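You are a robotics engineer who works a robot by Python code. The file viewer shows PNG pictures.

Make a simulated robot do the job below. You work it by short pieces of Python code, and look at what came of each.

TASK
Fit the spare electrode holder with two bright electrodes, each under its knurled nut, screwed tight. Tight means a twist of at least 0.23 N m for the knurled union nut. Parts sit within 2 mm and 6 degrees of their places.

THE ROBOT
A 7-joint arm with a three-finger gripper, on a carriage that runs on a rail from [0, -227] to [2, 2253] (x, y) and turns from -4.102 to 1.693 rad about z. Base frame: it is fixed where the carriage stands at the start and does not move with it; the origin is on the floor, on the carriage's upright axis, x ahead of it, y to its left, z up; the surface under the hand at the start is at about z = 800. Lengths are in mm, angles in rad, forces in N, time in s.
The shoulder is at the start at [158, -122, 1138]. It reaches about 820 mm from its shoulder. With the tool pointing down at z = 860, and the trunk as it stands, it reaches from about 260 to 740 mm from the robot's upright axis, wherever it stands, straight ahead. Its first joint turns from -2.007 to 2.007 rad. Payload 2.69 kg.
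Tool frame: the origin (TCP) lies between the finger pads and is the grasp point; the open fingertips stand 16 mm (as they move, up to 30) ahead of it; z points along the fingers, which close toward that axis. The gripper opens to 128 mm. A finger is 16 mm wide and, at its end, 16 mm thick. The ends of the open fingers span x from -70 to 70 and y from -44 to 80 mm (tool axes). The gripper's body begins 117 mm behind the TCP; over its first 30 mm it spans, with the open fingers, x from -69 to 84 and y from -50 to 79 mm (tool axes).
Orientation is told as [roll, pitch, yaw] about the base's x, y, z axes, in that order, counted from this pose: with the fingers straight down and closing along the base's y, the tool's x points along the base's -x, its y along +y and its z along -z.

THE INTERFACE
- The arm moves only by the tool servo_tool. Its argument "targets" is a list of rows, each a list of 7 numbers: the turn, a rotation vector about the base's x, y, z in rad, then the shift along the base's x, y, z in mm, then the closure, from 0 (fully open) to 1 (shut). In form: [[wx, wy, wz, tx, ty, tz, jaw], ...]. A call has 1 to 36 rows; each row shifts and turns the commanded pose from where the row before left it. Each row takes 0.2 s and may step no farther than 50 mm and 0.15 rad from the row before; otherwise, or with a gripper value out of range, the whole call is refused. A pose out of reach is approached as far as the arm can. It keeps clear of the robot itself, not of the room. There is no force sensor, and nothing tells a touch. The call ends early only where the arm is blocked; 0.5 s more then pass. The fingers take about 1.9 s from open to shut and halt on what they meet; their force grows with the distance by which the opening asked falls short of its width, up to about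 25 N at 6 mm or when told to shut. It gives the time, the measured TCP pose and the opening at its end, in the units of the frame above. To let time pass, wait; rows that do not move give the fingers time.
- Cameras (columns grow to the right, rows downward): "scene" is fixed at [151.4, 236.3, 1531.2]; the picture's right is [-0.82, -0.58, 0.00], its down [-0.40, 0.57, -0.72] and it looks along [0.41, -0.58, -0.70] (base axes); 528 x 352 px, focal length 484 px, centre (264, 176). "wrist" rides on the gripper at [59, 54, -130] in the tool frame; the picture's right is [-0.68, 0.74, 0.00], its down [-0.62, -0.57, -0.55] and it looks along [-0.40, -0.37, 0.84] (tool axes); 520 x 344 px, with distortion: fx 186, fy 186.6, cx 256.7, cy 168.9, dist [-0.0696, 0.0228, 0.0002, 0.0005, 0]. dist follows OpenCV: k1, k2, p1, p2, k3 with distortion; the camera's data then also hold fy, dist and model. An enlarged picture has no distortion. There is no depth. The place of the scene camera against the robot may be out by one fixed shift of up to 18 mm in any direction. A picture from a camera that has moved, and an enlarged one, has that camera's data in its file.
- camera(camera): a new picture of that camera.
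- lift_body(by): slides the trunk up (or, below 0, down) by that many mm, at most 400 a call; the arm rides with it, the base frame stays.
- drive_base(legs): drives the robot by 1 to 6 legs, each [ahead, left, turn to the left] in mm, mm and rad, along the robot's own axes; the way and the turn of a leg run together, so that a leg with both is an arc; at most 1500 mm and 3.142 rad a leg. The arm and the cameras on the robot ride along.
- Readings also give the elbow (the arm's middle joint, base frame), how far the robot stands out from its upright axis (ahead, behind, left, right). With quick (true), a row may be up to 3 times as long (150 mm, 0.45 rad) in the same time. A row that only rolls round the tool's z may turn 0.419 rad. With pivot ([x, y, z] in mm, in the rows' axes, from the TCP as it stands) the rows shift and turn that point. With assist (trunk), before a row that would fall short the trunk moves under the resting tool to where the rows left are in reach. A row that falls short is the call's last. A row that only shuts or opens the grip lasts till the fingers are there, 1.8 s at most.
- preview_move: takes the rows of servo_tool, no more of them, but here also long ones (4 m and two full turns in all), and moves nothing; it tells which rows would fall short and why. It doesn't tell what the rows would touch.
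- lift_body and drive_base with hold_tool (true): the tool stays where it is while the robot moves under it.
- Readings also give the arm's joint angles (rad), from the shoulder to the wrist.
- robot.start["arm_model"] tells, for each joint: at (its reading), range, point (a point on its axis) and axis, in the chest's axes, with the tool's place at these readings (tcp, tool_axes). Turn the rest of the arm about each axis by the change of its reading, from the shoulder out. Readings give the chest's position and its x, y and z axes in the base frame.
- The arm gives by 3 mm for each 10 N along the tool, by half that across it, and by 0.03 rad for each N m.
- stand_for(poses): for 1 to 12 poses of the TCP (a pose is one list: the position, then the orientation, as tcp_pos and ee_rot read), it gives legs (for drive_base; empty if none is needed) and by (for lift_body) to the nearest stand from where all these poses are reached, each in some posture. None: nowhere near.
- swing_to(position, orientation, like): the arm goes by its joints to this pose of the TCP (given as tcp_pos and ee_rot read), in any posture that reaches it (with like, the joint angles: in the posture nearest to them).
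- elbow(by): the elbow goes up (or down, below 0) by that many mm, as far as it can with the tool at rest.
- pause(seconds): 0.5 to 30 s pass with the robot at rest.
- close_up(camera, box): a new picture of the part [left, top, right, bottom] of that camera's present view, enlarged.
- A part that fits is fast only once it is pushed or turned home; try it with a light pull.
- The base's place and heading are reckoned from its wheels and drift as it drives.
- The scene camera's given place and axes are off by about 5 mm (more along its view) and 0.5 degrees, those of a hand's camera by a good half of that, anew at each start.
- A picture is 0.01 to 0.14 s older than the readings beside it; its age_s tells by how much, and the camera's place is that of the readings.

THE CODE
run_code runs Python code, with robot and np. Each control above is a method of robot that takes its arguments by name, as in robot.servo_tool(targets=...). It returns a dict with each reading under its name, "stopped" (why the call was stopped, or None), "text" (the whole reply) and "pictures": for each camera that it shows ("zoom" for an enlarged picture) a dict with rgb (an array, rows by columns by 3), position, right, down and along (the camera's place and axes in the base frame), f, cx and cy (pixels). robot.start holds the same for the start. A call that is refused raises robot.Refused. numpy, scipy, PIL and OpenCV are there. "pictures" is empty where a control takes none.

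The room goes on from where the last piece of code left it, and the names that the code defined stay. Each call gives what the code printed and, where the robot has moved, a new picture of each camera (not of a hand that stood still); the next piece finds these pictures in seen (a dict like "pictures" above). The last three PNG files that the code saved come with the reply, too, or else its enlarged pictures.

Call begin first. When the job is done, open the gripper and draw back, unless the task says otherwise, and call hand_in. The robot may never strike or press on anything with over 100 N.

Request:
begin()

```text
The code runs in /workdir/runs/start0.
clock: 0.0
tcp_pos: [345.9, -351.3, 1065.9]
ee_rot: [-0.002, 0.0, 0.0]
finger_gap: 128.1
joint angles: [0.894, -0.009, 0.154, 1.963, -0.332, 1.204, -1.215]
elbow: [208.2, -179.8, 1433.4]
trunk travel left (down, up): [-775.0, 215.0]
robot x, y, heading: [-4.2, -0.2, 0.002]
stands out: [426.0, 219.0, 2463.0, 437.0]
chest position: [-0.2, 0.7, 1158.3]
chest axes: [[1.0, 0.0, 0.0], [0.0, 1.0, 0.0], [0.0, 0.0, 1.0]]
at 0 s; pictures: scene, wrist
```

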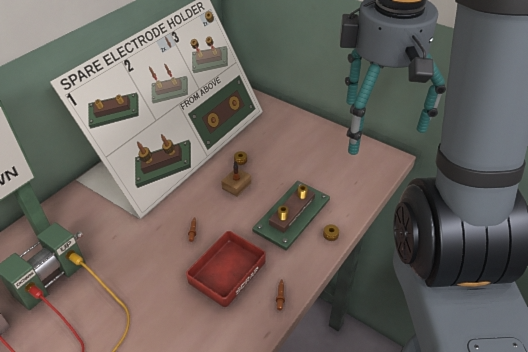

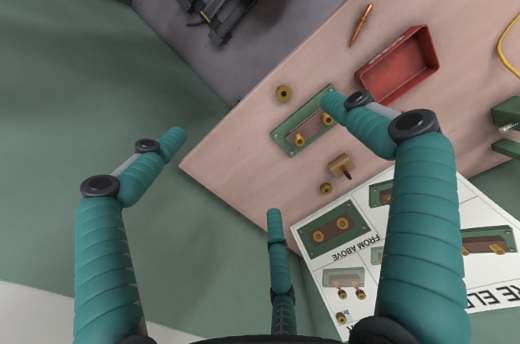

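```python
from PIL import Image
import json
print(robot.start.keys())
print(robot.start['arm_model'])
for k,p in robot.start['pictures'].items():
    print(k,{a:b for a,b in p.items() if a!='rgb'})
r=robot.close_up(camera='scene',box=[50,0,270,220]); Image.fromarray(r['pictures']['zoom']['rgb']).save('a.png'); print(r['text'])
r=robot.close_up(camera='scene',box=[170,140,350,320]); Image.fromarray(r['pictures']['zoom']['rgb']).save('b.png')
print({a:b for a,b in r['pictures']['zoom'].items() if a!='rgb'}, r['pictures']['zoom']['rgb'].shape)
```

```text
dict_keys(['stopped', 'text', 'clock', 'tcp_pos', 'ee_rot', 'finger_gap', 'joint angles', 'elbow', 'trunk travel left (down, up)', 'robot x, y, heading', 'stands out', 'chest position', 'chest axes', 'pictures', 'arm_model'])
{'at': [0.89308, -0.0089, 0.15359, 1.96315, -0.33091, 1.20375, -1.2151], 'range': [[-1.95477, 1.95477], [-2.35619, 2.35619], [-0.31416, 2.70526], [0.03491, 2.56563], [-2.86234, 2.86234], [-2.86234, 2.86234], [-3.00197, 3.00197]], 'point': [[60.0, 0.0, -100.0], [158.4, -122.3, -20.0], [158.4, -122.3, 0.0], [208.3, -183.2, 278.5], [260.3, -246.6, 269.7], [346.1, -351.3, 187.4], [346.1, -351.3, 117.4]], 'axis': [[0.0, 0.0, -1.0], [0.0, 0.0, -1.0], [0.7734, 0.6339, 0.0], [0.7734, 0.6339, 0.0], [0.5417, -0.661, -0.5193], [0.8117, 0.3015, -0.5002], [-0.0001, 0.0001, -1.0]], 'slides': [False, False, False, False, False, False, False], 'tcp': [346.1, -351.3, -92.6], 'tool_axes': [[-1.0, 0.0001, 0.0001], [0.0001, 1.0, 0.0001], [-0.0001, 0.0001, -1.0]]}
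scene {'position': array([ 151.4,  236.3, 1531.2]), 'right': array([-0.8157, -0.5785,  0.    ]), 'down': array([-0.4044,  0.5701, -0.7151]), 'along': array([ 0.4137, -0.5833, -0.699 ]), 'f': 483.6, 'cx': 264.0, 'cy': 176.0, 'age_s': 0.055}
wrist {'position': array([ 286.2, -296.7, 1194.9]), 'right': array([0.6764, 0.7366, 0.    ]), 'down': array([ 0.6162, -0.5659,  0.5477]), 'along': array([ 0.4034, -0.3704, -0.8366]), 'f': 186.0, 'cx': 256.7, 'cy': 168.9, 'fy': 186.6, 'dist': array([-0.0696,  0.0228,  0.0002,  0.0005,  0.    ]), 'model': 'radial', 'age_s': 0.043}
1.60 times; it has an f, cx and cy of its own
{'position': array([ 151.4,  236.3, 1531.2]), 'right': array([-0.8157, -0.5785,  0.    ]), 'down': array([-0.4044,  0.5701, -0.7151]), 'along': array([ 0.4137, -0.5833, -0.699 ]), 'f': 945.6, 'cx': 271.8, 'cy': 70.4, 'age_s': 0.055} (352, 528, 3)
at 0 s; pictures: a.png, b.png
```

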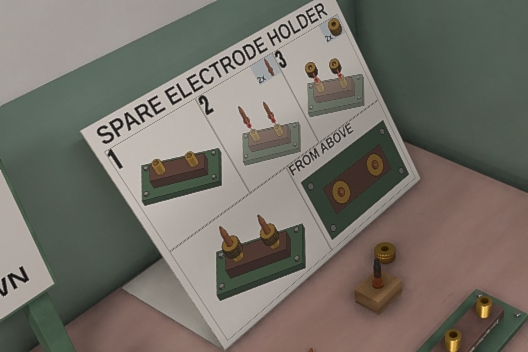

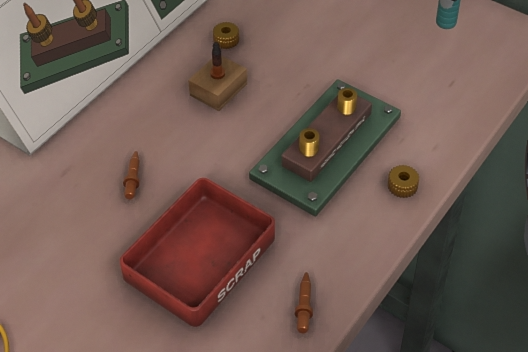

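```python
def zoom(cam,box,name=None,scale=2):
    r=robot.close_up(camera=cam,box=box); p=r['pictures']['zoom']
    if name:
        im=Image.fromarray(p['rgb']); im=im.resize((im.width*scale,im.height*scale),Image.LANCZOS); im.save(name)
    return p
zoom('scene',[140,10,260,110],'a.png')
zoom('scene',[110,110,230,200],'b.png')
zoom('scene',[215,140,350,250],'c.png')
```

```text
at 0 s; pictures: a.png, b.png, c.png
```

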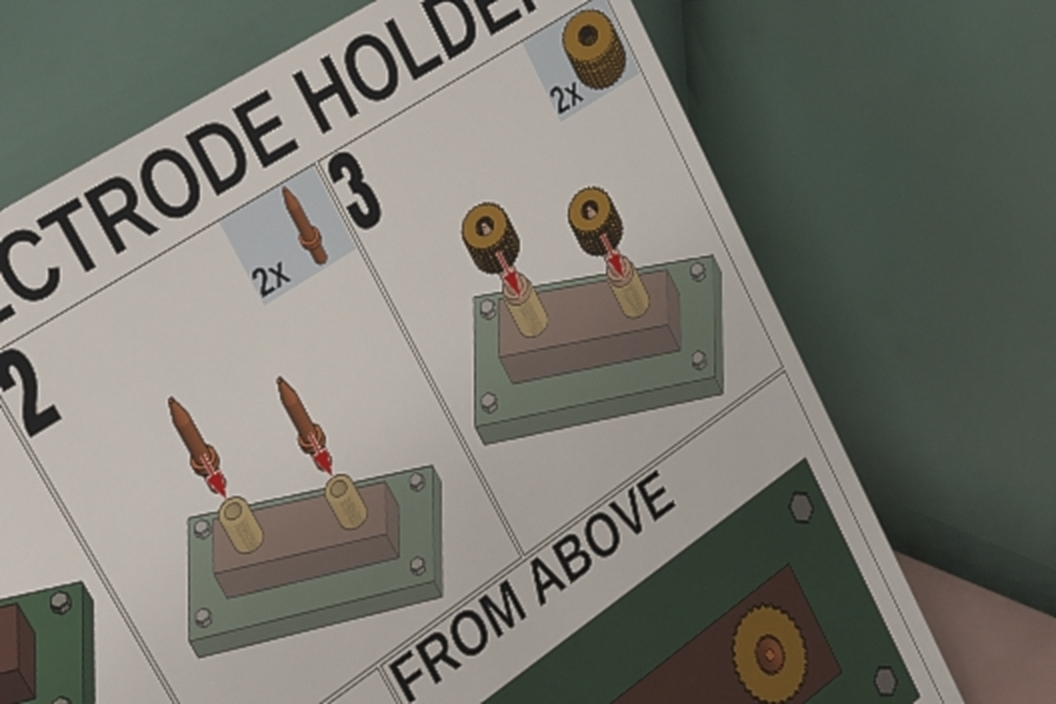

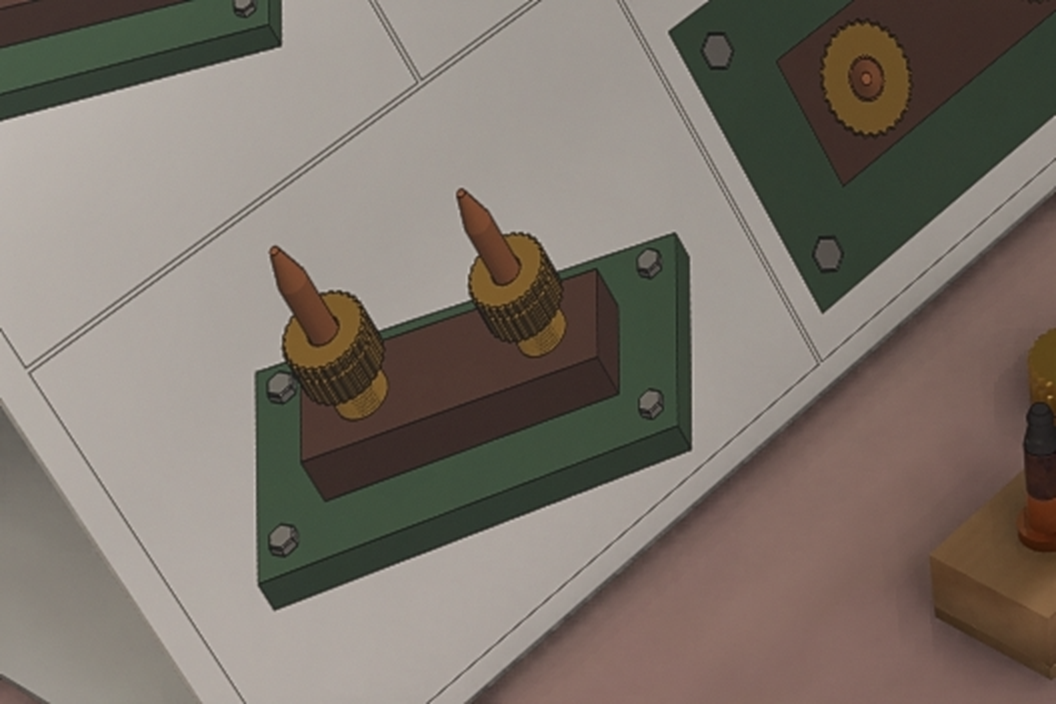

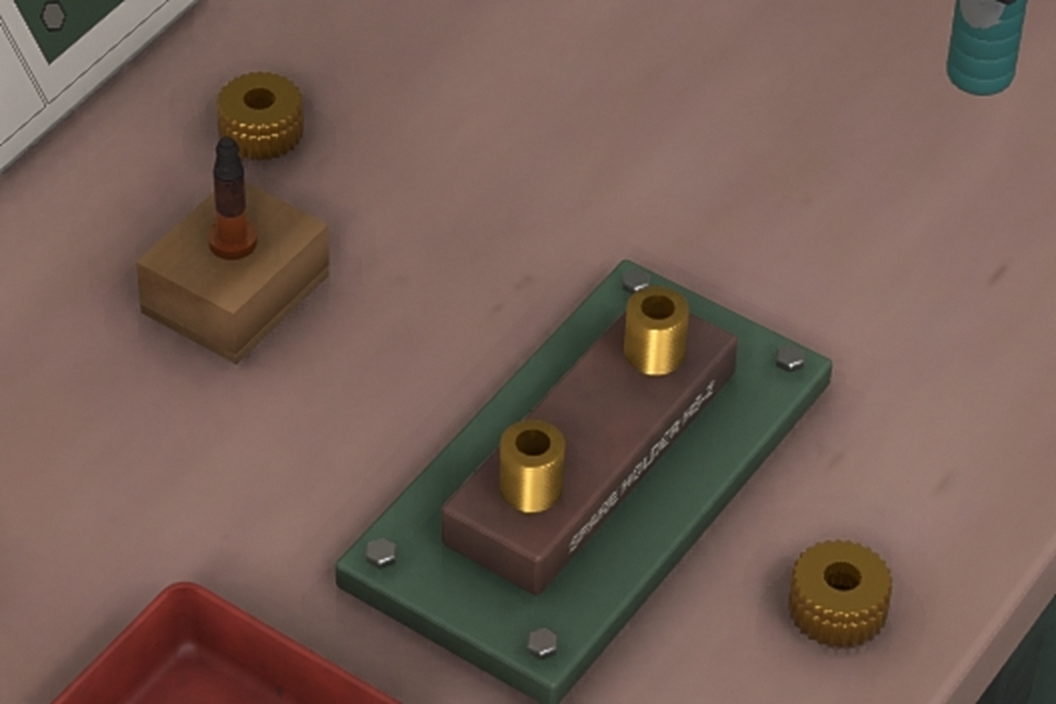

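```python
import cv2
def ray(p,u,v):
    if 'dist' in p and p.get('dist') is not None:
        K=np.array([[p['f'],0,p['cx']],[0,p.get('fy',p['f']),p['cy']],[0,0,1]])
        x,y=cv2.undistortPoints(np.array([[[u,v]]],float),K,np.array(p['dist']))[0,0]
    else:
        x=(u-p['cx'])/p['f']; y=(v-p['cy'])/p.get('fy',p['f'])
    d=np.array(p['along'])+x*np.array(p['right'])+y*np.array(p['down'])
    return np.array(p['position'],float), d/np.linalg.norm(d)
def onz(p,u,v,z):
    o,d=ray(p,u,v); return o+d*(z-o[2])/d[2]
def proj(p,X):
    d=np.array(X,float)-p['position']; x=d@p['right']/(d@p['along']); y=d@p['down']/(d@p['along'])
    if p.get('dist') is not None:
        k1,k2,p1,p2,k3=p['dist']; r2=x*x+y*y; c=1+k1*r2+k2*r2**2+k3*r2**3
        x,y=x*c+2*p1*x*y+p2*(r2+2*x*x), y*c+p1*(r2+2*y*y)+2*p2*x*y
    return np.array([p['cx']+p['f']*x,p['cy']+p.get('fy',p['f'])*y])
def tri(rays):
    A=np.zeros((3,3));b=np.zeros(3)
    for o,d in rays:
        M=np.eye(3)-np.outer(d,d);A+=M;b+=M@o
    X=np.linalg.solve(A,b)
    return X,[round(float(np.linalg.norm(np.cross(X-o,d))),2) for o,d in rays]
np.set_printoptions(precision=3,suppress=True)
S=robot.start['pictures']['scene'];W=robot.start['pictures']['wrist']
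for n,s,w in [('nut1',(331.5,230),(283.5,93)),('nut2',(240.5,156),(326,188)),('postA',(302.7,188),(298,138)),('postB',(283.3,209),(327,118)),('e1tip',(281.5,279),(350,47)),('e1end',(280.5,310),(371,5)),('corner',(416,157),(179,166))]:
    print(n,tri([ray(S,*s),ray(W,*w)]),onz(S,*s,800))
print(onz(S,194.5,217,804),onz(S,190.5,241,804))
zoom('scene',[162,205,222,255],'a.png')
zoom('scene',[250,270,310,320],'b.png')
zoom('wrist',[240,0,440,200],'c.png')
```

```text
nut1 (array([ 376.95 , -306.524,  826.723]), [4.63, 4.63]) [ 390.508 -327.356  800.   ]
nut2 (array([ 641.952, -372.164,  820.589]), [7.19, 7.19]) [ 664.84  -395.874  800.   ]
postA (array([ 459.473, -337.844,  858.614]), [8.56, 8.56]) [ 496.614 -391.561  800.   ]
postB (array([ 462.637, -273.206,  856.421]), [7.05, 7.05]) [ 497.104 -318.59   800.   ]
e1tip (array([ 397.567, -170.261,  813.581]), [4.81, 4.81]) [ 407.4   -178.394  800.   ]
e1end (array([ 365.945, -118.313,  816.274]), [3.52, 3.52]) [ 374.567 -126.445  800.   ]
corner (array([ 332.789, -588.318,  828.686]), [0.02, 0.02]) [ 340.173 -622.003  800.   ]
[ 626.841 -196.24   804.   ] [ 593.436 -146.682  804.   ]
at 0 s; pictures: a.png, b.png, c.png
```

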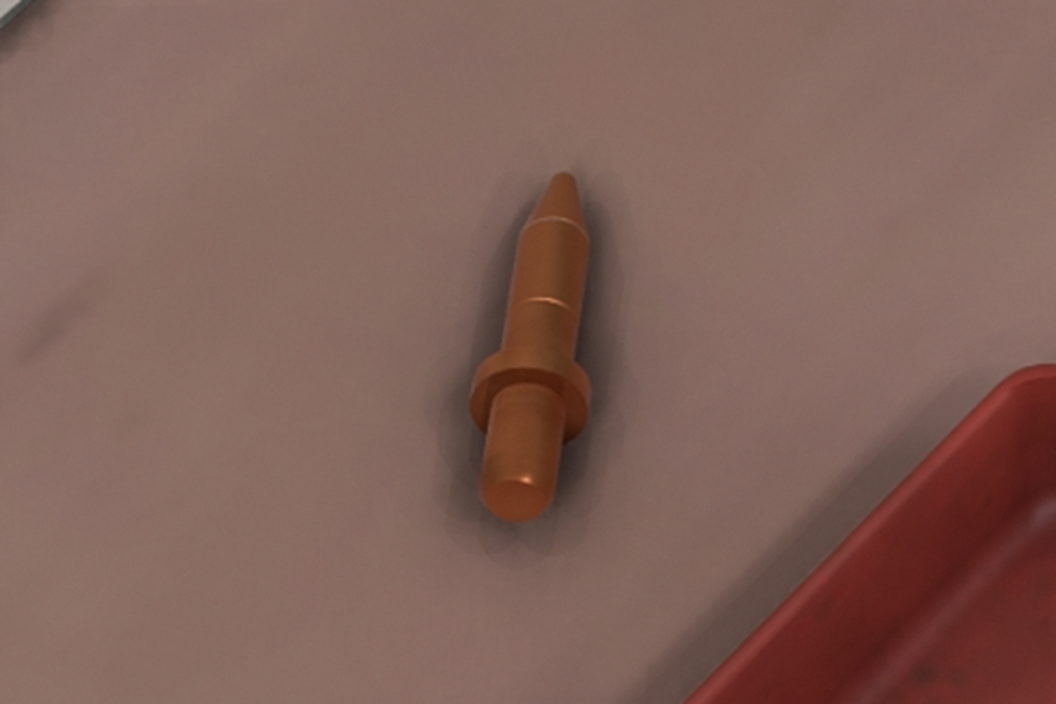

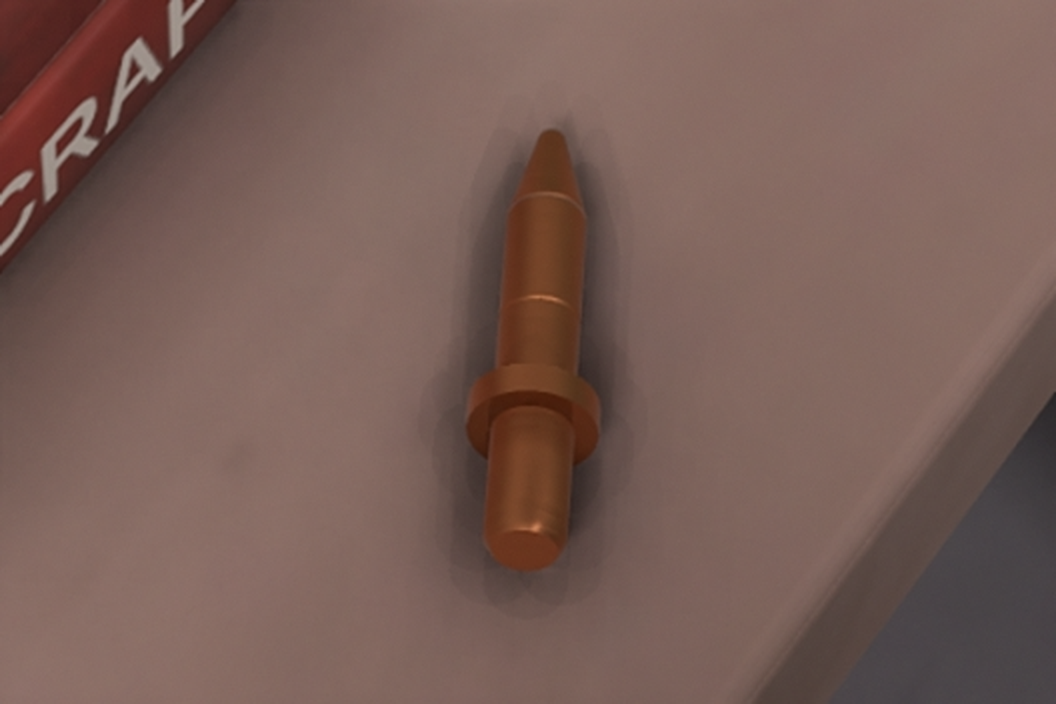

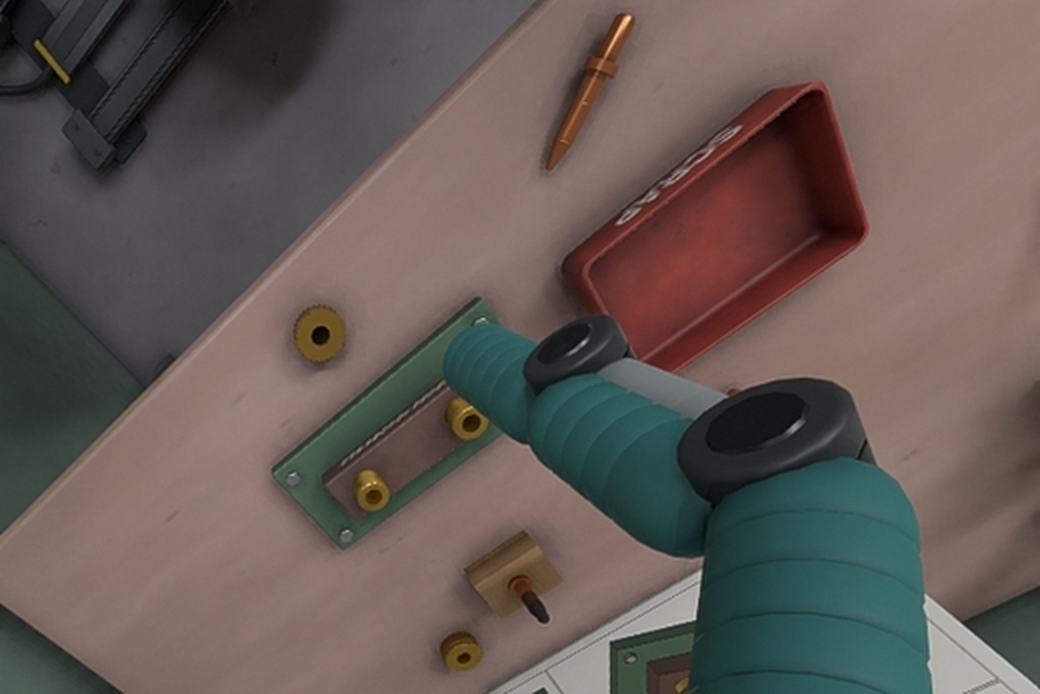

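```python
from scipy.spatial.transform import Rotation as Ro
R0=np.diag([-1.,1,-1])
def Rof(e): return Ro.from_euler('xyz',e).as_matrix()@R0
def Eof(R): return Ro.from_matrix(R@R0.T).as_euler('xyz')
st={'p':np.array(robot.start['tcp_pos'],float),'R':Rof(robot.start['ee_rot']),'jaw':0.0,'r':robot.start}
def upd(r,show=True):
    st['p']=np.array(r['tcp_pos'],float); st['R']=Rof(r['ee_rot']); st['r']=r
    if show: print('t',r['clock'],'p',r['tcp_pos'],'e',r['ee_rot'],'gap',r['finger_gap'],'q',r['joint angles'],'STOP '+str(r['stopped']) if r['stopped'] else '')
    return r
def mkrows(p,R,jaw=None,step=30,astep=0.12,p0=None,Rs=None):
    p0=st['p'] if p0 is None else p0; Rs=st['R'] if Rs is None else Rs
    d=np.array(p,float)-p0; w=Ro.from_matrix(R@Rs.T).as_rotvec()
    n=int(max(1,np.ceil(np.linalg.norm(d)/step),np.ceil(np.linalg.norm(w)/astep)))
    j=st['jaw'] if jaw is None else jaw
    return [[*map(float,w/n),*map(float,d/n),float(j)] for i in range(n)]
def go(p=None,R=None,jaw=None,step=30,astep=0.12,show=True,**kw):
    p=st['p'] if p is None else p; R=st['R'] if R is None else R
    rows=mkrows(p,R,jaw,step,astep)
    if jaw is not None: st['jaw']=jaw
    for i in range(0,len(rows),36):
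        r=robot.servo_tool(targets=rows[i:i+36],**kw); upd(r,show)
        if r['stopped']: print(r['text']); break
    return r
for uv in [(139,217),(263,112),(76,180)]: print(onz(S,*uv,800))
print(robot.preview_move(targets=mkrows([420,-300,960],Rof([0,0,0])))['text'])
r=go([420,-300,960],Rof([0,0,0]))
print(r['text'])
```

```text
[ 719.567 -134.713  800.   ]
[ 718.714 -559.251  800.   ]
[ 905.985 -130.581  800.   ]
every row is in reach
t 1.5 p [420.4, -299.7, 959.0] e [-0.002, 0.002, -0.001] gap 128.1 q [0.702, -0.014, 0.407, 2.107, -0.194, 0.733, -0.874] 
clock: 1.5
tcp_pos: [420.4, -299.7, 959.0]
ee_rot: [-0.002, 0.002, -0.001]
finger_gap: 128.1
joint angles: [0.702, -0.014, 0.407, 2.107, -0.194, 0.733, -0.874]
elbow: [294.1, -195.9, 1409.6]
joints allow a turn about the tool's z of: [4.189, -2.269]
trunk travel left (down, up): [-775.0, 215.0]
robot x, y, heading: [-4.2, -0.2, 0.002]
stands out: [500.0, 218.0, 2463.0, 437.0]
chest position: [-0.2, 0.7, 1158.3]
chest axes: [[1.0, 0.0, 0.0], [0.0, 1.0, 0.0], [0.0, 0.0, 1.0]]
at 2 s; pictures: scene, wrist
```

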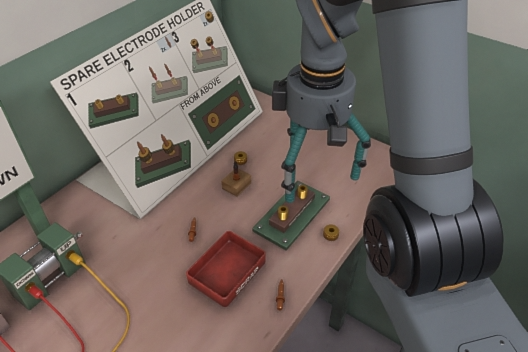

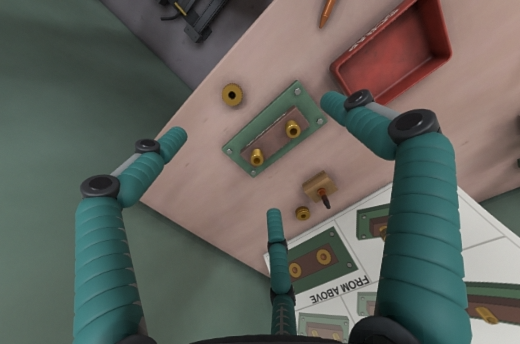

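```python
def grip(j,show=True):
    st['jaw']=j
    r=robot.servo_tool(targets=[[0,0,0,0,0,0,float(j)]]); return upd(r,show)
def sheet(ims,name,cols=2):
    h=max(i.shape[0] for i in ims); w=max(i.shape[1] for i in ims); rows=(len(ims)+cols-1)//cols
    out=np.zeros((h*rows,w*cols,3),np.uint8)
    for k,i in enumerate(ims): out[(k//cols)*h:(k//cols)*h+i.shape[0],(k%cols)*w:(k%cols)*w+i.shape[1]]=i
    Image.fromarray(out).save(name)
A=[];B=[];FG={}
for j in [0.4,0.6,0.75,0.85,0.92,1.0]:
    r=grip(j)
    a=zoom('scene',[270,110,390,230]);b=zoom('wrist',[180,100,340,260])
    FG[j]=(r,a,b)
    A.append(a['rgb']);B.append(b['rgb'])
sheet(A,'a.png',3);sheet(B,'b.png',3)
```

```text
t 2.5 p [420.6, -299.4, 959.0] e [-0.002, 0.001, -0.001] gap 77.5 q [0.702, -0.014, 0.407, 2.107, -0.192, 0.731, -0.874] 
t 3.2 p [420.6, -299.4, 959.0] e [-0.002, 0.001, -0.001] gap 50.8 q [0.702, -0.014, 0.407, 2.107, -0.192, 0.731, -0.874] 
t 4.0 p [420.6, -299.5, 959.0] e [-0.002, 0.001, -0.001] gap 32.1 q [0.702, -0.014, 0.407, 2.107, -0.192, 0.731, -0.874] 
t 4.7 p [420.6, -299.5, 959.0] e [-0.002, 0.001, -0.001] gap 19.1 q [0.702, -0.014, 0.407, 2.107, -0.192, 0.731, -0.874] 
t 5.2 p [420.6, -299.4, 959.0] e [-0.002, 0.001, -0.001] gap 9.9 q [0.702, -0.014, 0.407, 2.107, -0.192, 0.731, -0.874] 
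t 5.8 p [420.6, -299.4, 959.0] e [-0.002, 0.001, -0.001] gap 2.5 q [0.702, -0.014, 0.407, 2.107, -0.192, 0.731, -0.874]
at 6 s; pictures: scene, wrist, a.png, b.png
```

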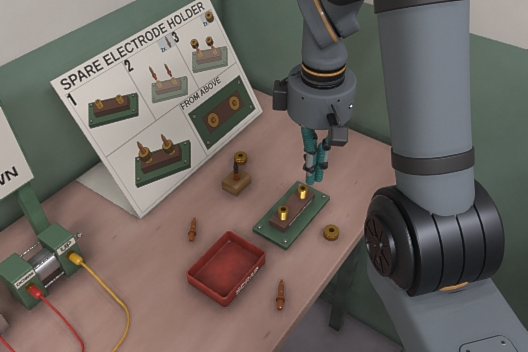

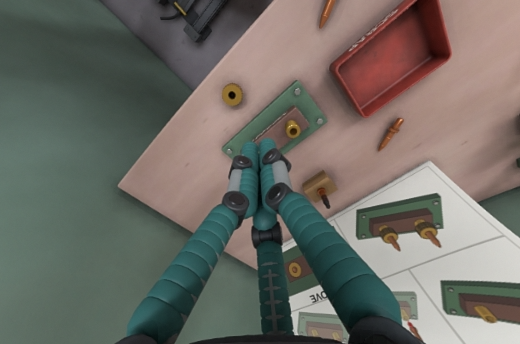

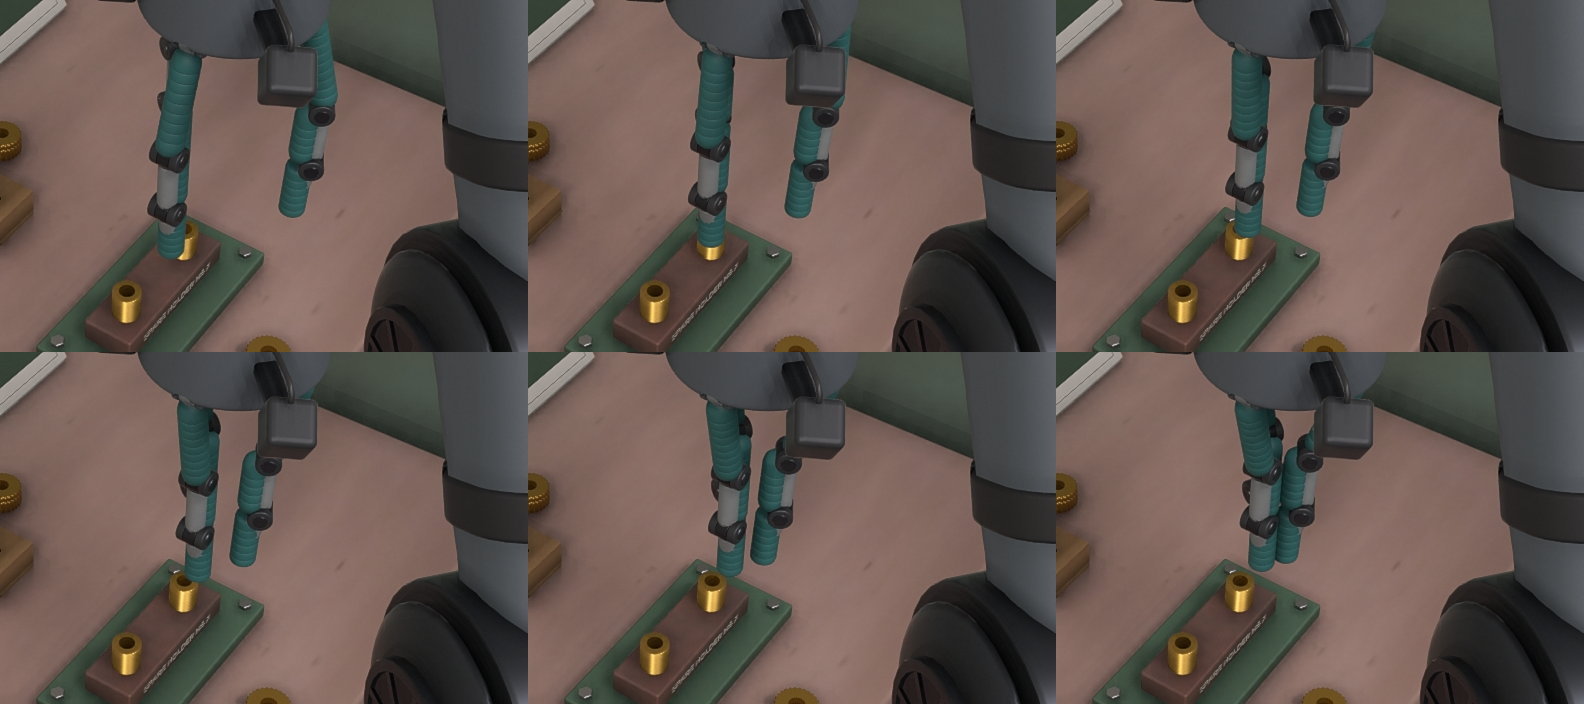

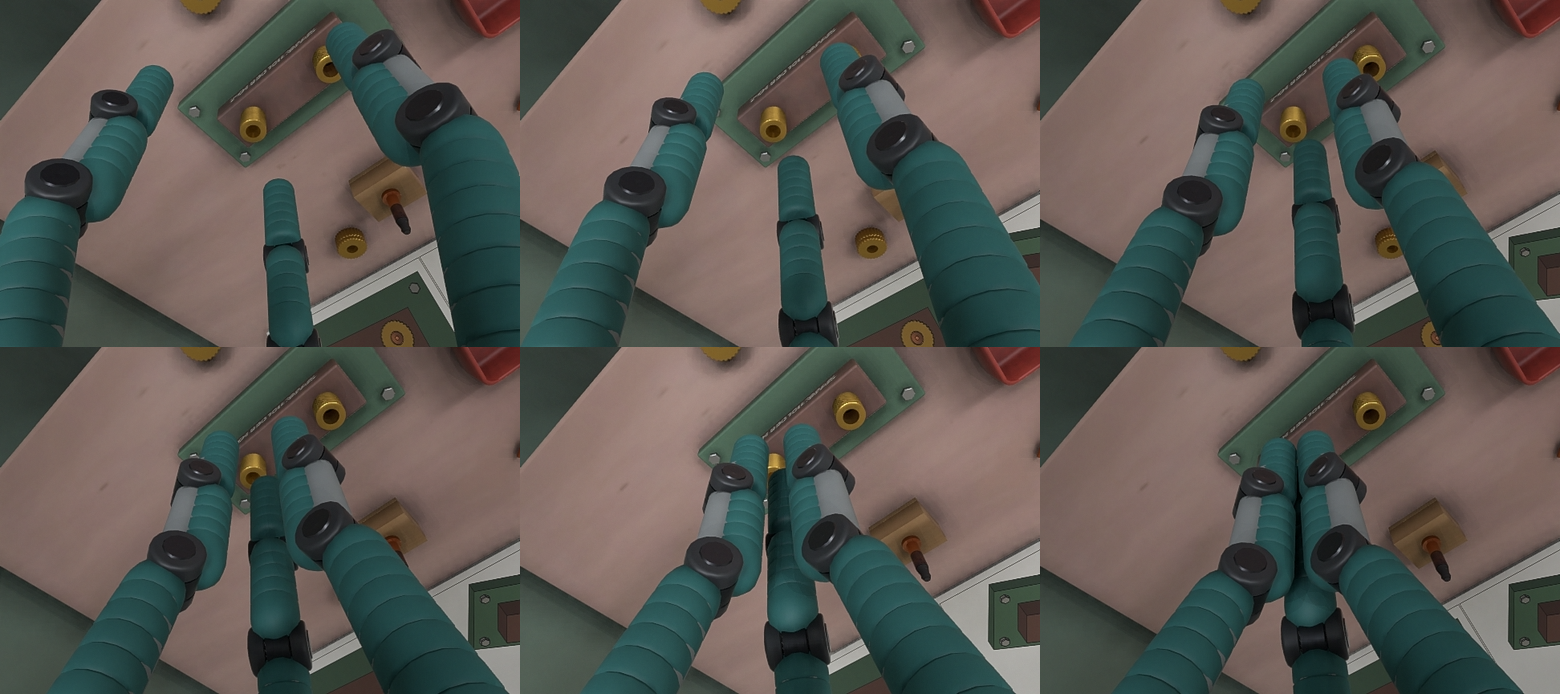

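```python
grip(0.0)
W1=robot.camera(camera='wrist')['pictures']['wrist']
print({a:b for a,b in W1.items() if a!='rgb'})
P={}
for n,w0,w1 in [('nut1',(283.5,93),(233,95)),('nut2',(326,188),(302.5,214.5)),('postA',(299,139.5),(257.5,159.5)),('postB',(327.5,120),(294,131)),('e1tip',(350,47),(321,28))]:
    P[n],e=tri([ray(W,*w0),ray(W1,*w1)]); print(n,P[n],e)
def zat(cam,X,half=29,full=None):
    if full is None: full=robot.camera(camera=cam)['pictures'][cam]
    u,v=proj(full,X); H,Wd=full['rgb'].shape[:2]
    hw=half*Wd/H
    if not(0<u<Wd and 0<v<H): return None
    u=min(max(u,hw),Wd-hw); v=min(max(v,half),H-half)
    return robot.close_up(camera=cam,box=[int(round(u-hw)),int(round(v-half)),int(round(u+hw)),int(round(v+half))])['pictures']['zoom']
ims=[]
for n in ['postA','postB','nut1','nut2']:
    z=zat('wrist',P[n],full=W1); ims.append(z['rgb']); print({a:b for a,b in z.items() if a!='rgb'},proj(z,P[n]))
sheet(ims,'a.png')
```

```text
t 7.8 p [420.6, -299.5, 959.0] e [-0.002, 0.001, -0.001] gap 127.6 q [0.702, -0.014, 0.407, 2.107, -0.192, 0.731, -0.874] 
{'position': array([ 359.5, -246.3, 1091.5]), 'right': array([ 0.676,  0.737, -0.002]), 'down': array([ 0.618, -0.565,  0.547]), 'along': array([ 0.402, -0.371, -0.837]), 'f': 186.0, 'cx': 256.7, 'cy': 168.9, 'fy': 186.6, 'dist': array([-0.07 ,  0.023,  0.   ,  0.001,  0.   ]), 'model': 'radial', 'age_s': 0.047}
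nut1 [ 376.037 -308.212  814.689] [1.26, 1.26]
nut2 [ 623.838 -367.126  831.925] [1.45, 1.45]
postA [ 459.979 -339.145  852.212] [2.67, 2.67]
postB [ 466.355 -273.959  843.166] [0.83, 0.83]
e1tip [ 395.076 -169.264  805.601] [0.83, 0.83]
{'position': array([ 359.5, -246.3, 1091.5]), 'right': array([ 0.676,  0.737, -0.002]), 'down': array([ 0.618, -0.565,  0.547]), 'along': array([ 0.402, -0.371, -0.837]), 'f': 1091.2, 'cx': 258.1, 'cy': 237.7, 'age_s': 0.047} [258.308 173.055]
{'position': array([ 359.5, -246.3, 1091.5]), 'right': array([ 0.676,  0.737, -0.002]), 'down': array([ 0.618, -0.565,  0.547]), 'along': array([ 0.402, -0.371, -0.837]), 'f': 1077.6, 'cx': 39.3, 'cy': 402.0, 'age_s': 0.047} [255.605 178.511]
{'position': array([ 359.5, -246.3, 1091.5]), 'right': array([ 0.676,  0.737, -0.002]), 'down': array([ 0.618, -0.565,  0.547]), 'along': array([ 0.402, -0.371, -0.837]), 'f': 1064.8, 'cx': 400.2, 'cy': 609.9, 'age_s': 0.047} [262.4   177.467]
{'position': array([ 359.5, -246.3, 1091.5]), 'right': array([ 0.676,  0.737, -0.002]), 'down': array([ 0.618, -0.565,  0.547]), 'along': array([ 0.402, -0.371, -0.837]), 'f': 1073.5, 'cx': -7.6, 'cy': -91.3, 'age_s': 0.047} [255.482 169.949]
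at 8 s; pictures: scene, wrist, a.png
```

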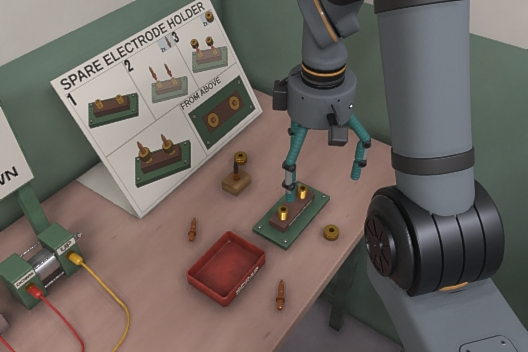

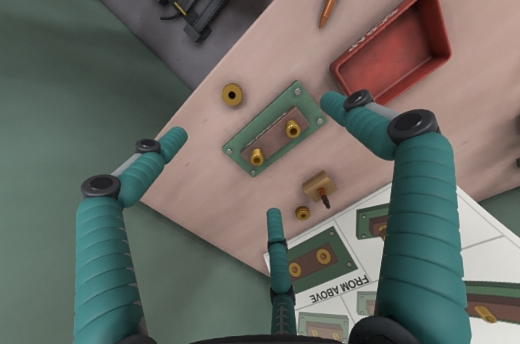

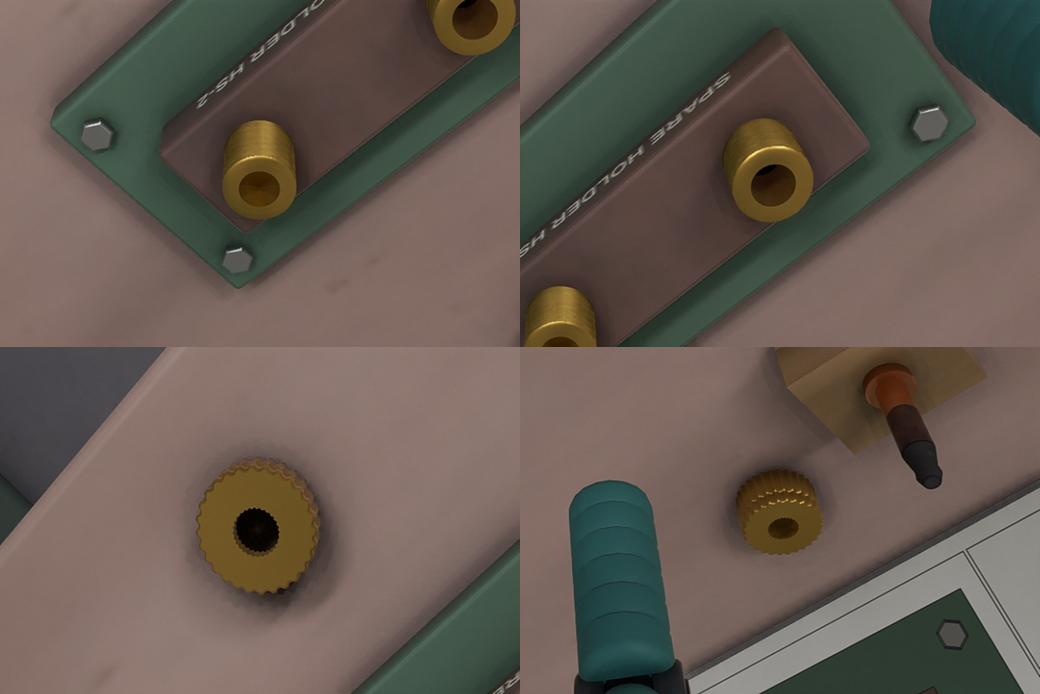

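```python
P['postA']=np.array([461,-338,848.]);P['postB']=np.array([464,-274,848.]);P['nut1']=np.array([376,-308,818.]);P['nut2']=np.array([635,-370,818.])
V=[]
def snap(names=('postA','postB','nut1','nut2'),cam='wrist'):
    r=robot.camera(camera=cam); full=r['pictures'][cam]
    v={'p':st['p'].copy(),'R':st['R'].copy(),'full':full,'z':{}}
    for n in names:
        z=zat(cam,P[n],full=full)
        if z is not None: v['z'][n]=z
    return v
V.append(snap())
for p,e in [([460,-305,920],[0,0,0]),([460,-305,920],[0,0,0.8]),([460,-305,920],[0,0,1.6]),([460,-305,920],[0,0,-0.8]),([460,-305,920],[0,0,-1.6]),([460,-305,920],[0,0,-2.4]),([460,-305,920],[0,0,-3.1])]:
    R=Rof(e)
    # turn in pieces so the way round is the intended one
    y0=Eof(st['R'])[2]
    if abs(e[2]-y0)>2: go(p,Rof([0,0,(e[2]+y0)/2]),astep=0.14,show=False)
    r=go(p,R,astep=0.14)
    if r['stopped']: break
    V.append(snap())
sheet([v['full']['rgb'] for v in V],'a.png',3)
```

```text
t 8.7 p [459.7, -305.4, 919.1] e [0.003, 0.002, -0.002] gap 127.6 q [0.665, -0.017, 0.597, 1.97, -0.169, 0.67, -0.82] 
t 10.3 p [460.8, -304.6, 921.0] e [0.0, -0.002, 0.805] gap 127.6 q [0.77, -0.169, 0.593, 1.965, -0.168, 0.675, -1.583] 
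t 11.8 p [459.6, -306.5, 920.5] e [0.0, 0.001, 1.603] gap 127.6 q [0.866, -0.305, 0.604, 1.946, -0.176, 0.686, -2.34] 
t 16.0 p [459.5, -305.2, 920.2] e [-0.002, 0.009, -0.801] gap 127.6 q [0.545, 0.159, 0.602, 1.951, -0.178, 0.693, -0.082] 
t 17.5 p [459.8, -304.9, 920.3] e [0.004, -0.002, -1.598] gap 127.6 q [0.426, 0.33, 0.604, 1.946, -0.171, 0.681, 0.663] 
t 19.1 p [458.6, -306.4, 922.0] e [0.0, -0.002, -2.4] gap 127.6 q [0.309, 0.49, 0.623, 1.899, -0.19, 0.721, 1.417] 
t 20.7 p [461.4, -305.4, 918.4] e [-0.002, 0.001, -3.1] gap 127.6 q [0.213, 0.623, 0.653, 1.852, -0.188, 0.745, 2.068]
at 21 s; pictures: scene, wrist, a.png
```

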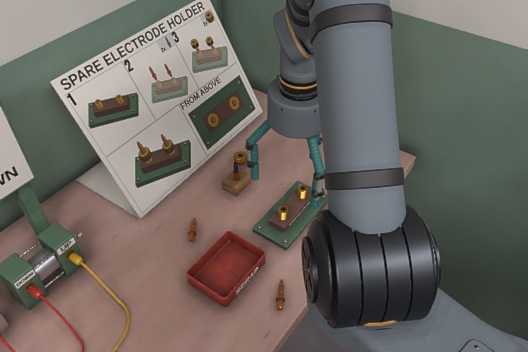

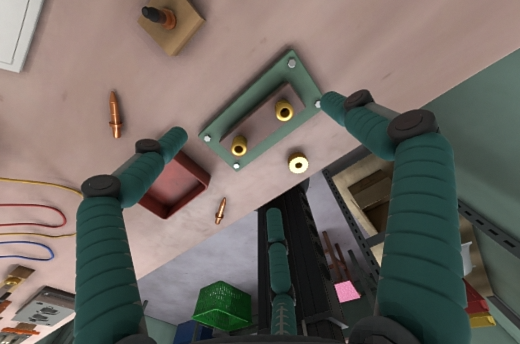

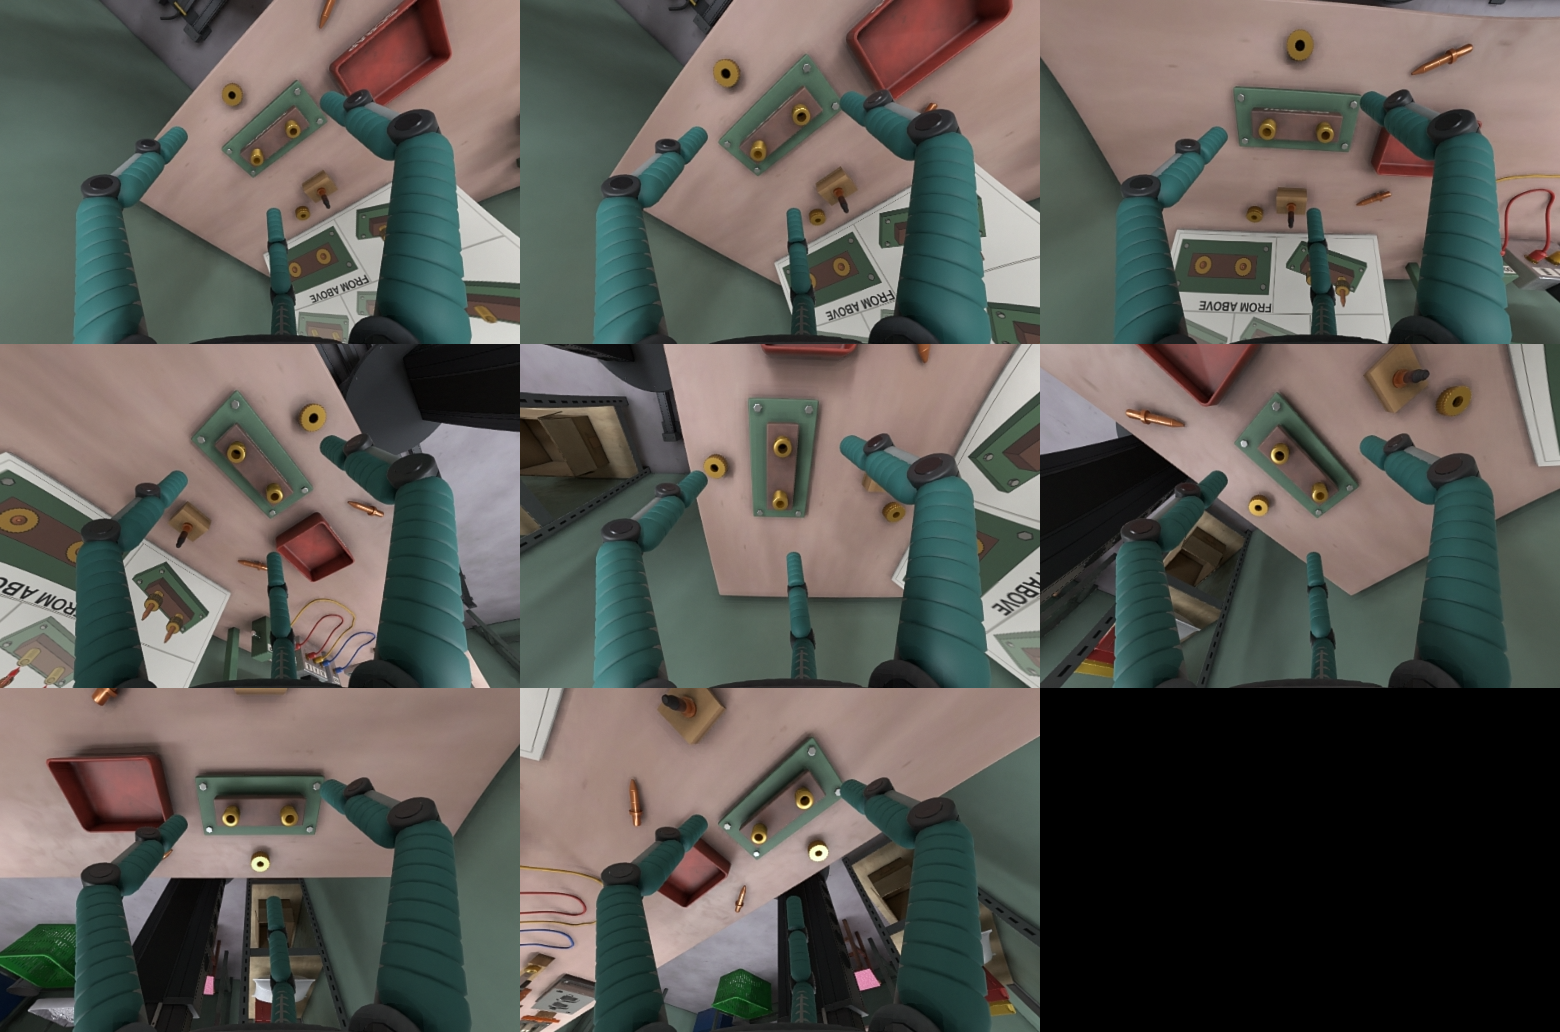

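```python
from scipy.ndimage import map_coordinates, gaussian_filter
from scipy.optimize import least_squares
def projN(p,X):
    d=np.array(X,float)-p['position']; zz=d@p['along']
    return np.stack([p['cx']+p['f']*(d@p['right'])/zz,p['cy']+p['f']*(d@p['down'])/zz],-1)
OFF=0.5 # pixel-centre convention: array index = coordinate-0.5
def rect(p,C,half=20,res=0.15,ax=None):
    g=np.arange(-half,half,res)+res/2
    a,b=(np.array([1.,0,0]),np.array([0,-1.,0])) if ax is None else ax
    X=np.array(C)[None,None,:]+g[None,:,None]*a+g[:,None,None]*b
    uv=projN(p,X)-OFF
    return cv2.remap(p['rgb'],uv[...,0].astype(np.float32),uv[...,1].astype(np.float32),cv2.INTER_CUBIC),g
def findhole(p,C,rr=(4.6,6.2),half=20,res=0.15,search=9):
    im,g=rect(p,C,half,res); L=gaussian_filter(np.log(im[...,:2].astype(float).mean(2)+15),1.0)
    th=np.linspace(0,2*np.pi,72,endpoint=False); c,s=np.cos(th),np.sin(th)
    def samp(x,y): return map_coordinates(L,[(y+half)/res-0.5,(x+half)/res-0.5],order=1,mode='nearest')
    best=(-1e9,)
    gx,gy=np.meshgrid(np.arange(-search,search,0.3),np.arange(-search,search,0.3))
    for r in np.arange(rr[0],rr[1],0.3):
        d=samp(gx[...,None]+(r+0.45)*c,gy[...,None]+(r+0.45)*s)-samp(gx[...,None]+(r-0.45)*c,gy[...,None]+(r-0.45)*s)
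        sc=np.clip(d,-0.3,0.3).mean(-1); k=np.unravel_index(sc.argmax(),sc.shape)
        if sc[k]>best[0]: best=(sc[k],gx[k],gy[k],r)
    _,x,y,r=best
    for it in range(2):
        rs=np.arange(r-0.7,r+0.7,0.03)
        d=samp(x+(rs[:,None]+0.15)*c,y+(rs[:,None]+0.15)*s)-samp(x+(rs[:,None]-0.15)*c,y+(rs[:,None]-0.15)*s)
        re=rs[d.argmax(0)]; px,py=x+re*c,y+re*s
        o=least_squares(lambda q:np.hypot(px-q[0],py-q[1])-q[2],[x,y,r],loss='soft_l1',f_scale=0.08); x,y,r=o.x
    X=np.array(C)+np.array([x,-y,0])
    im=im.copy(); cv2.circle(im,(int(round(((x+half)/res-.5)*16)),int(round(((y+half)/res-.5)*16))),int(r/res*16),(0,255,255),1,cv2.LINE_AA,4)
    return X,r,best[0],im
ims=[]
for n in ['postA','postB','nut1','nut2']:
    for i,v in enumerate(V):
        v.setdefault('obs',{})
        if n in v['z']:
            X,r,sc,im=findhole(v['z'][n],P[n],search=12,half=22,res=0.2); v['obs'][n]=(projN(v['z'][n],X),r,sc); ims.append(im); print(n,i,X,round(r,2),round(sc,2))
        else: ims.append(np.zeros((220,220,3),np.uint8))
sheet(ims,'a.png',8)
```

```text
postA 0 [ 465.527 -343.845  848.   ] 5.31 0.28
postA 1 [ 464.539 -342.548  848.   ] 5.34 0.26
postA 2 [ 465.108 -339.995  848.   ] 5.31 0.28
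postA 3 [ 461.129 -339.001  848.   ] 5.28 0.3
postA 4 [ 465.148 -346.006  848.   ] 5.34 0.27
postA 5 [ 461.429 -346.724  848.   ] 5.31 0.29
postA 6 [ 458.215 -345.841  848.   ] 5.27 0.3
postA 7 [ 456.944 -342.471  848.   ] 5.28 0.3
postB 0 [ 465.409 -274.914  848.   ] 5.3 0.3
postB 1 [ 464.433 -273.526  848.   ] 5.31 0.3
postB 2 [ 465.098 -271.144  848.   ] 5.3 0.3
postB 3 [ 461.226 -270.097  848.   ] 5.3 0.3
postB 4 [ 465.158 -276.893  848.   ] 5.3 0.3
postB 5 [ 461.551 -277.972  848.   ] 5.27 0.3
postB 6 [ 458.228 -277.298  848.   ] 5.23 0.3
postB 7 [ 456.91  -273.578  848.   ] 5.28 0.3
nut1 0 [ 375.973 -309.344  818.   ] 5.0 0.3
nut1 1 [ 376.156 -307.716  818.   ] 4.94 0.3
nut1 2 [ 376.405 -307.035  818.   ] 5.38 0.3
nut1 3 [ 373.388 -307.716  818.   ] 4.88 0.3
nut1 4 [ 377.555 -311.228  818.   ] 5.45 0.3
nut1 5 [ 375.272 -312.494  818.   ] 5.41 0.3
nut1 6 [ 372.68  -312.729  818.   ] 5.36 0.3
nut1 7 [ 370.916 -310.358  818.   ] 5.41 0.3
nut2 0 [ 644.863 -374.877  818.   ] 5.47 0.3
nut2 1 [ 644.333 -373.514  818.   ] 5.49 0.3
nut2 2 [ 644.185 -372.279  818.   ] 5.48 0.29
nut2 3 [ 642.839 -377.69   818.   ] 5.06 0.08
nut2 4 [ 645.767 -376.981  818.   ] 5.53 0.29
nut2 5 [ 642.182 -377.707  818.   ] 5.49 0.25
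at 21 s; pictures: a.png
```

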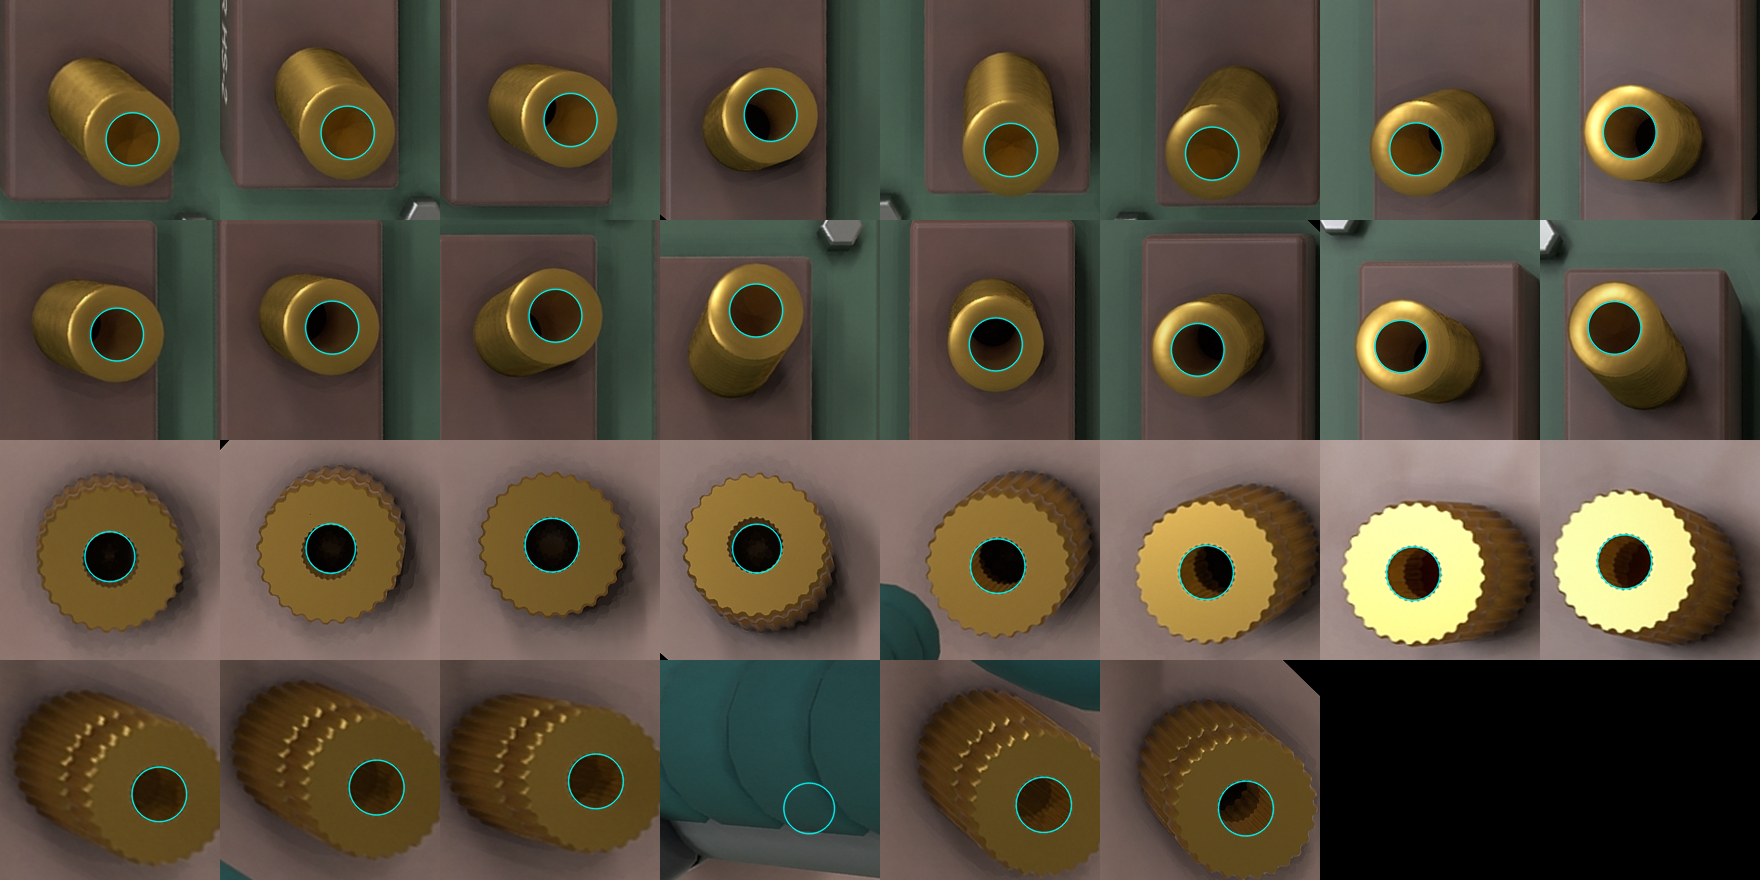

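```python
for i in (0,1,3): V[i]['obs'].pop('nut1',None)
V[3]['obs'].pop('nut2',None)
def corr(p,c):
    # c: 3 rotation (camera axes), 3 shift (camera axes)
    M=np.stack([p['right'],p['down'],p['along']],1); U,_,Vt=np.linalg.svd(M); M=U@Vt
    M2=M@Ro.from_rotvec(c[:3]).as_matrix(); q=dict(p)
    q['position']=p['position']+M@c[3:6]; q['right'],q['down'],q['along']=M2.T; return q
names=['postA','postB','nut1','nut2']
def ba(V,names,sp=0.3,sr=0.0015):
    def res(x):
        c=x[:6]; pts=x[6:6+3*len(names)].reshape(-1,3); pv=x[6+3*len(names):].reshape(-1,6)
        out=[c[:3]/0.006,c[3:]/3.0,(pv[:,:3]/sr).ravel(),(pv[:,3:]/sp).ravel(),[(pts[0,2]-pts[1,2])/0.1,(pts[2,2]-pts[3,2])/0.1]]
        for v,e in zip(V,pv):
            for k,n in enumerate(names):
                if n in v['obs']: out.append((projN(corr(v['z'][n],c+e),pts[k])-v['obs'][n][0])/0.6)
        return np.concatenate(out)
    x0=np.concatenate([np.zeros(6),np.concatenate([P[n] for n in names]),np.zeros(6*len(V))])
    o=least_squares(res,x0,x_scale='jac',loss='soft_l1',f_scale=2)
    cov=np.linalg.inv(o.jac.T@o.jac); sd=np.sqrt(np.diag(cov))
    print('cost',o.cost,len(o.fun)-len(x0)); print('cam',o.x[:3]*1000,o.x[3:6],sd[:3]*1000,sd[3:6])
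    for k,n in enumerate(names): print(n,o.x[6+3*k:9+3*k],sd[6+3*k:9+3*k])
    pv=o.x[6+3*len(names):].reshape(-1,6); print(np.c_[pv[:,:3]*1000,pv[:,3:]])
    return o
o=ba(V,names)
for v in V:
    f=v['full']; print(v['R'].T@(f['position']-v['p']), v['R'].T@f['along'], v['R'].T@f['right'])
```

```text
cost 20.667858136373034 42
cam [ 2.842  2.098 -3.266] [-3.051 -1.586 -1.595] [1.69  3.239 4.845] [0.561 1.933 2.687]
postA [ 461.466 -342.706  848.972] [0.284 0.42  3.831]
postB [ 461.216 -274.127  848.959] [0.264 0.382 3.829]
nut1 [ 372.803 -310.146  814.52 ] [0.905 0.516 4.065]
nut2 [ 644.524 -375.183  814.536] [2.056 1.304 4.068]
[[ 0.358  0.858  1.403  0.251 -0.127 -0.061]
 [-0.661 -0.255  0.948  0.275  0.647  0.675]
 [ 1.033  0.126 -0.093  0.091 -0.441 -0.378]
 [-0.56   0.25  -0.145  0.041  0.106  0.072]
 [ 0.369 -1.12  -1.265 -0.586 -0.029  0.396]
 [-0.701  0.337 -1.022 -0.097  0.204 -0.073]
 [-0.44  -0.543 -0.461 -0.212 -0.016 -0.317]
 [ 0.816  0.438  0.46   0.077 -0.247 -0.136]]
[  61.286   52.874 -132.545] [-0.403 -0.369  0.838] [-0.675  0.737  0.   ]
[  61.272   54.872 -131.214] [-0.404 -0.37   0.837] [-0.676  0.737 -0.   ]
[  60.281   54.018 -130.521] [-0.405 -0.371  0.836] [-0.677  0.736 -0.001]
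[  59.895   54.853 -130.24 ] [-0.406 -0.371  0.835] [-0.676  0.737 -0.002]
[  58.318   53.724 -131.288] [-0.406 -0.37   0.836] [-0.677  0.736 -0.003]
[  57.723   54.264 -130.2  ] [-0.403 -0.371  0.837] [-0.677  0.736 -0.   ]
[  58.864   55.376 -128.718] [-0.404 -0.372  0.836] [-0.678  0.735 -0.001]
[  58.274   55.205 -130.552] [-0.404 -0.374  0.835] [-0.678  0.735  0.002]
at 21 s; pictures: none, as the robot has not moved
```

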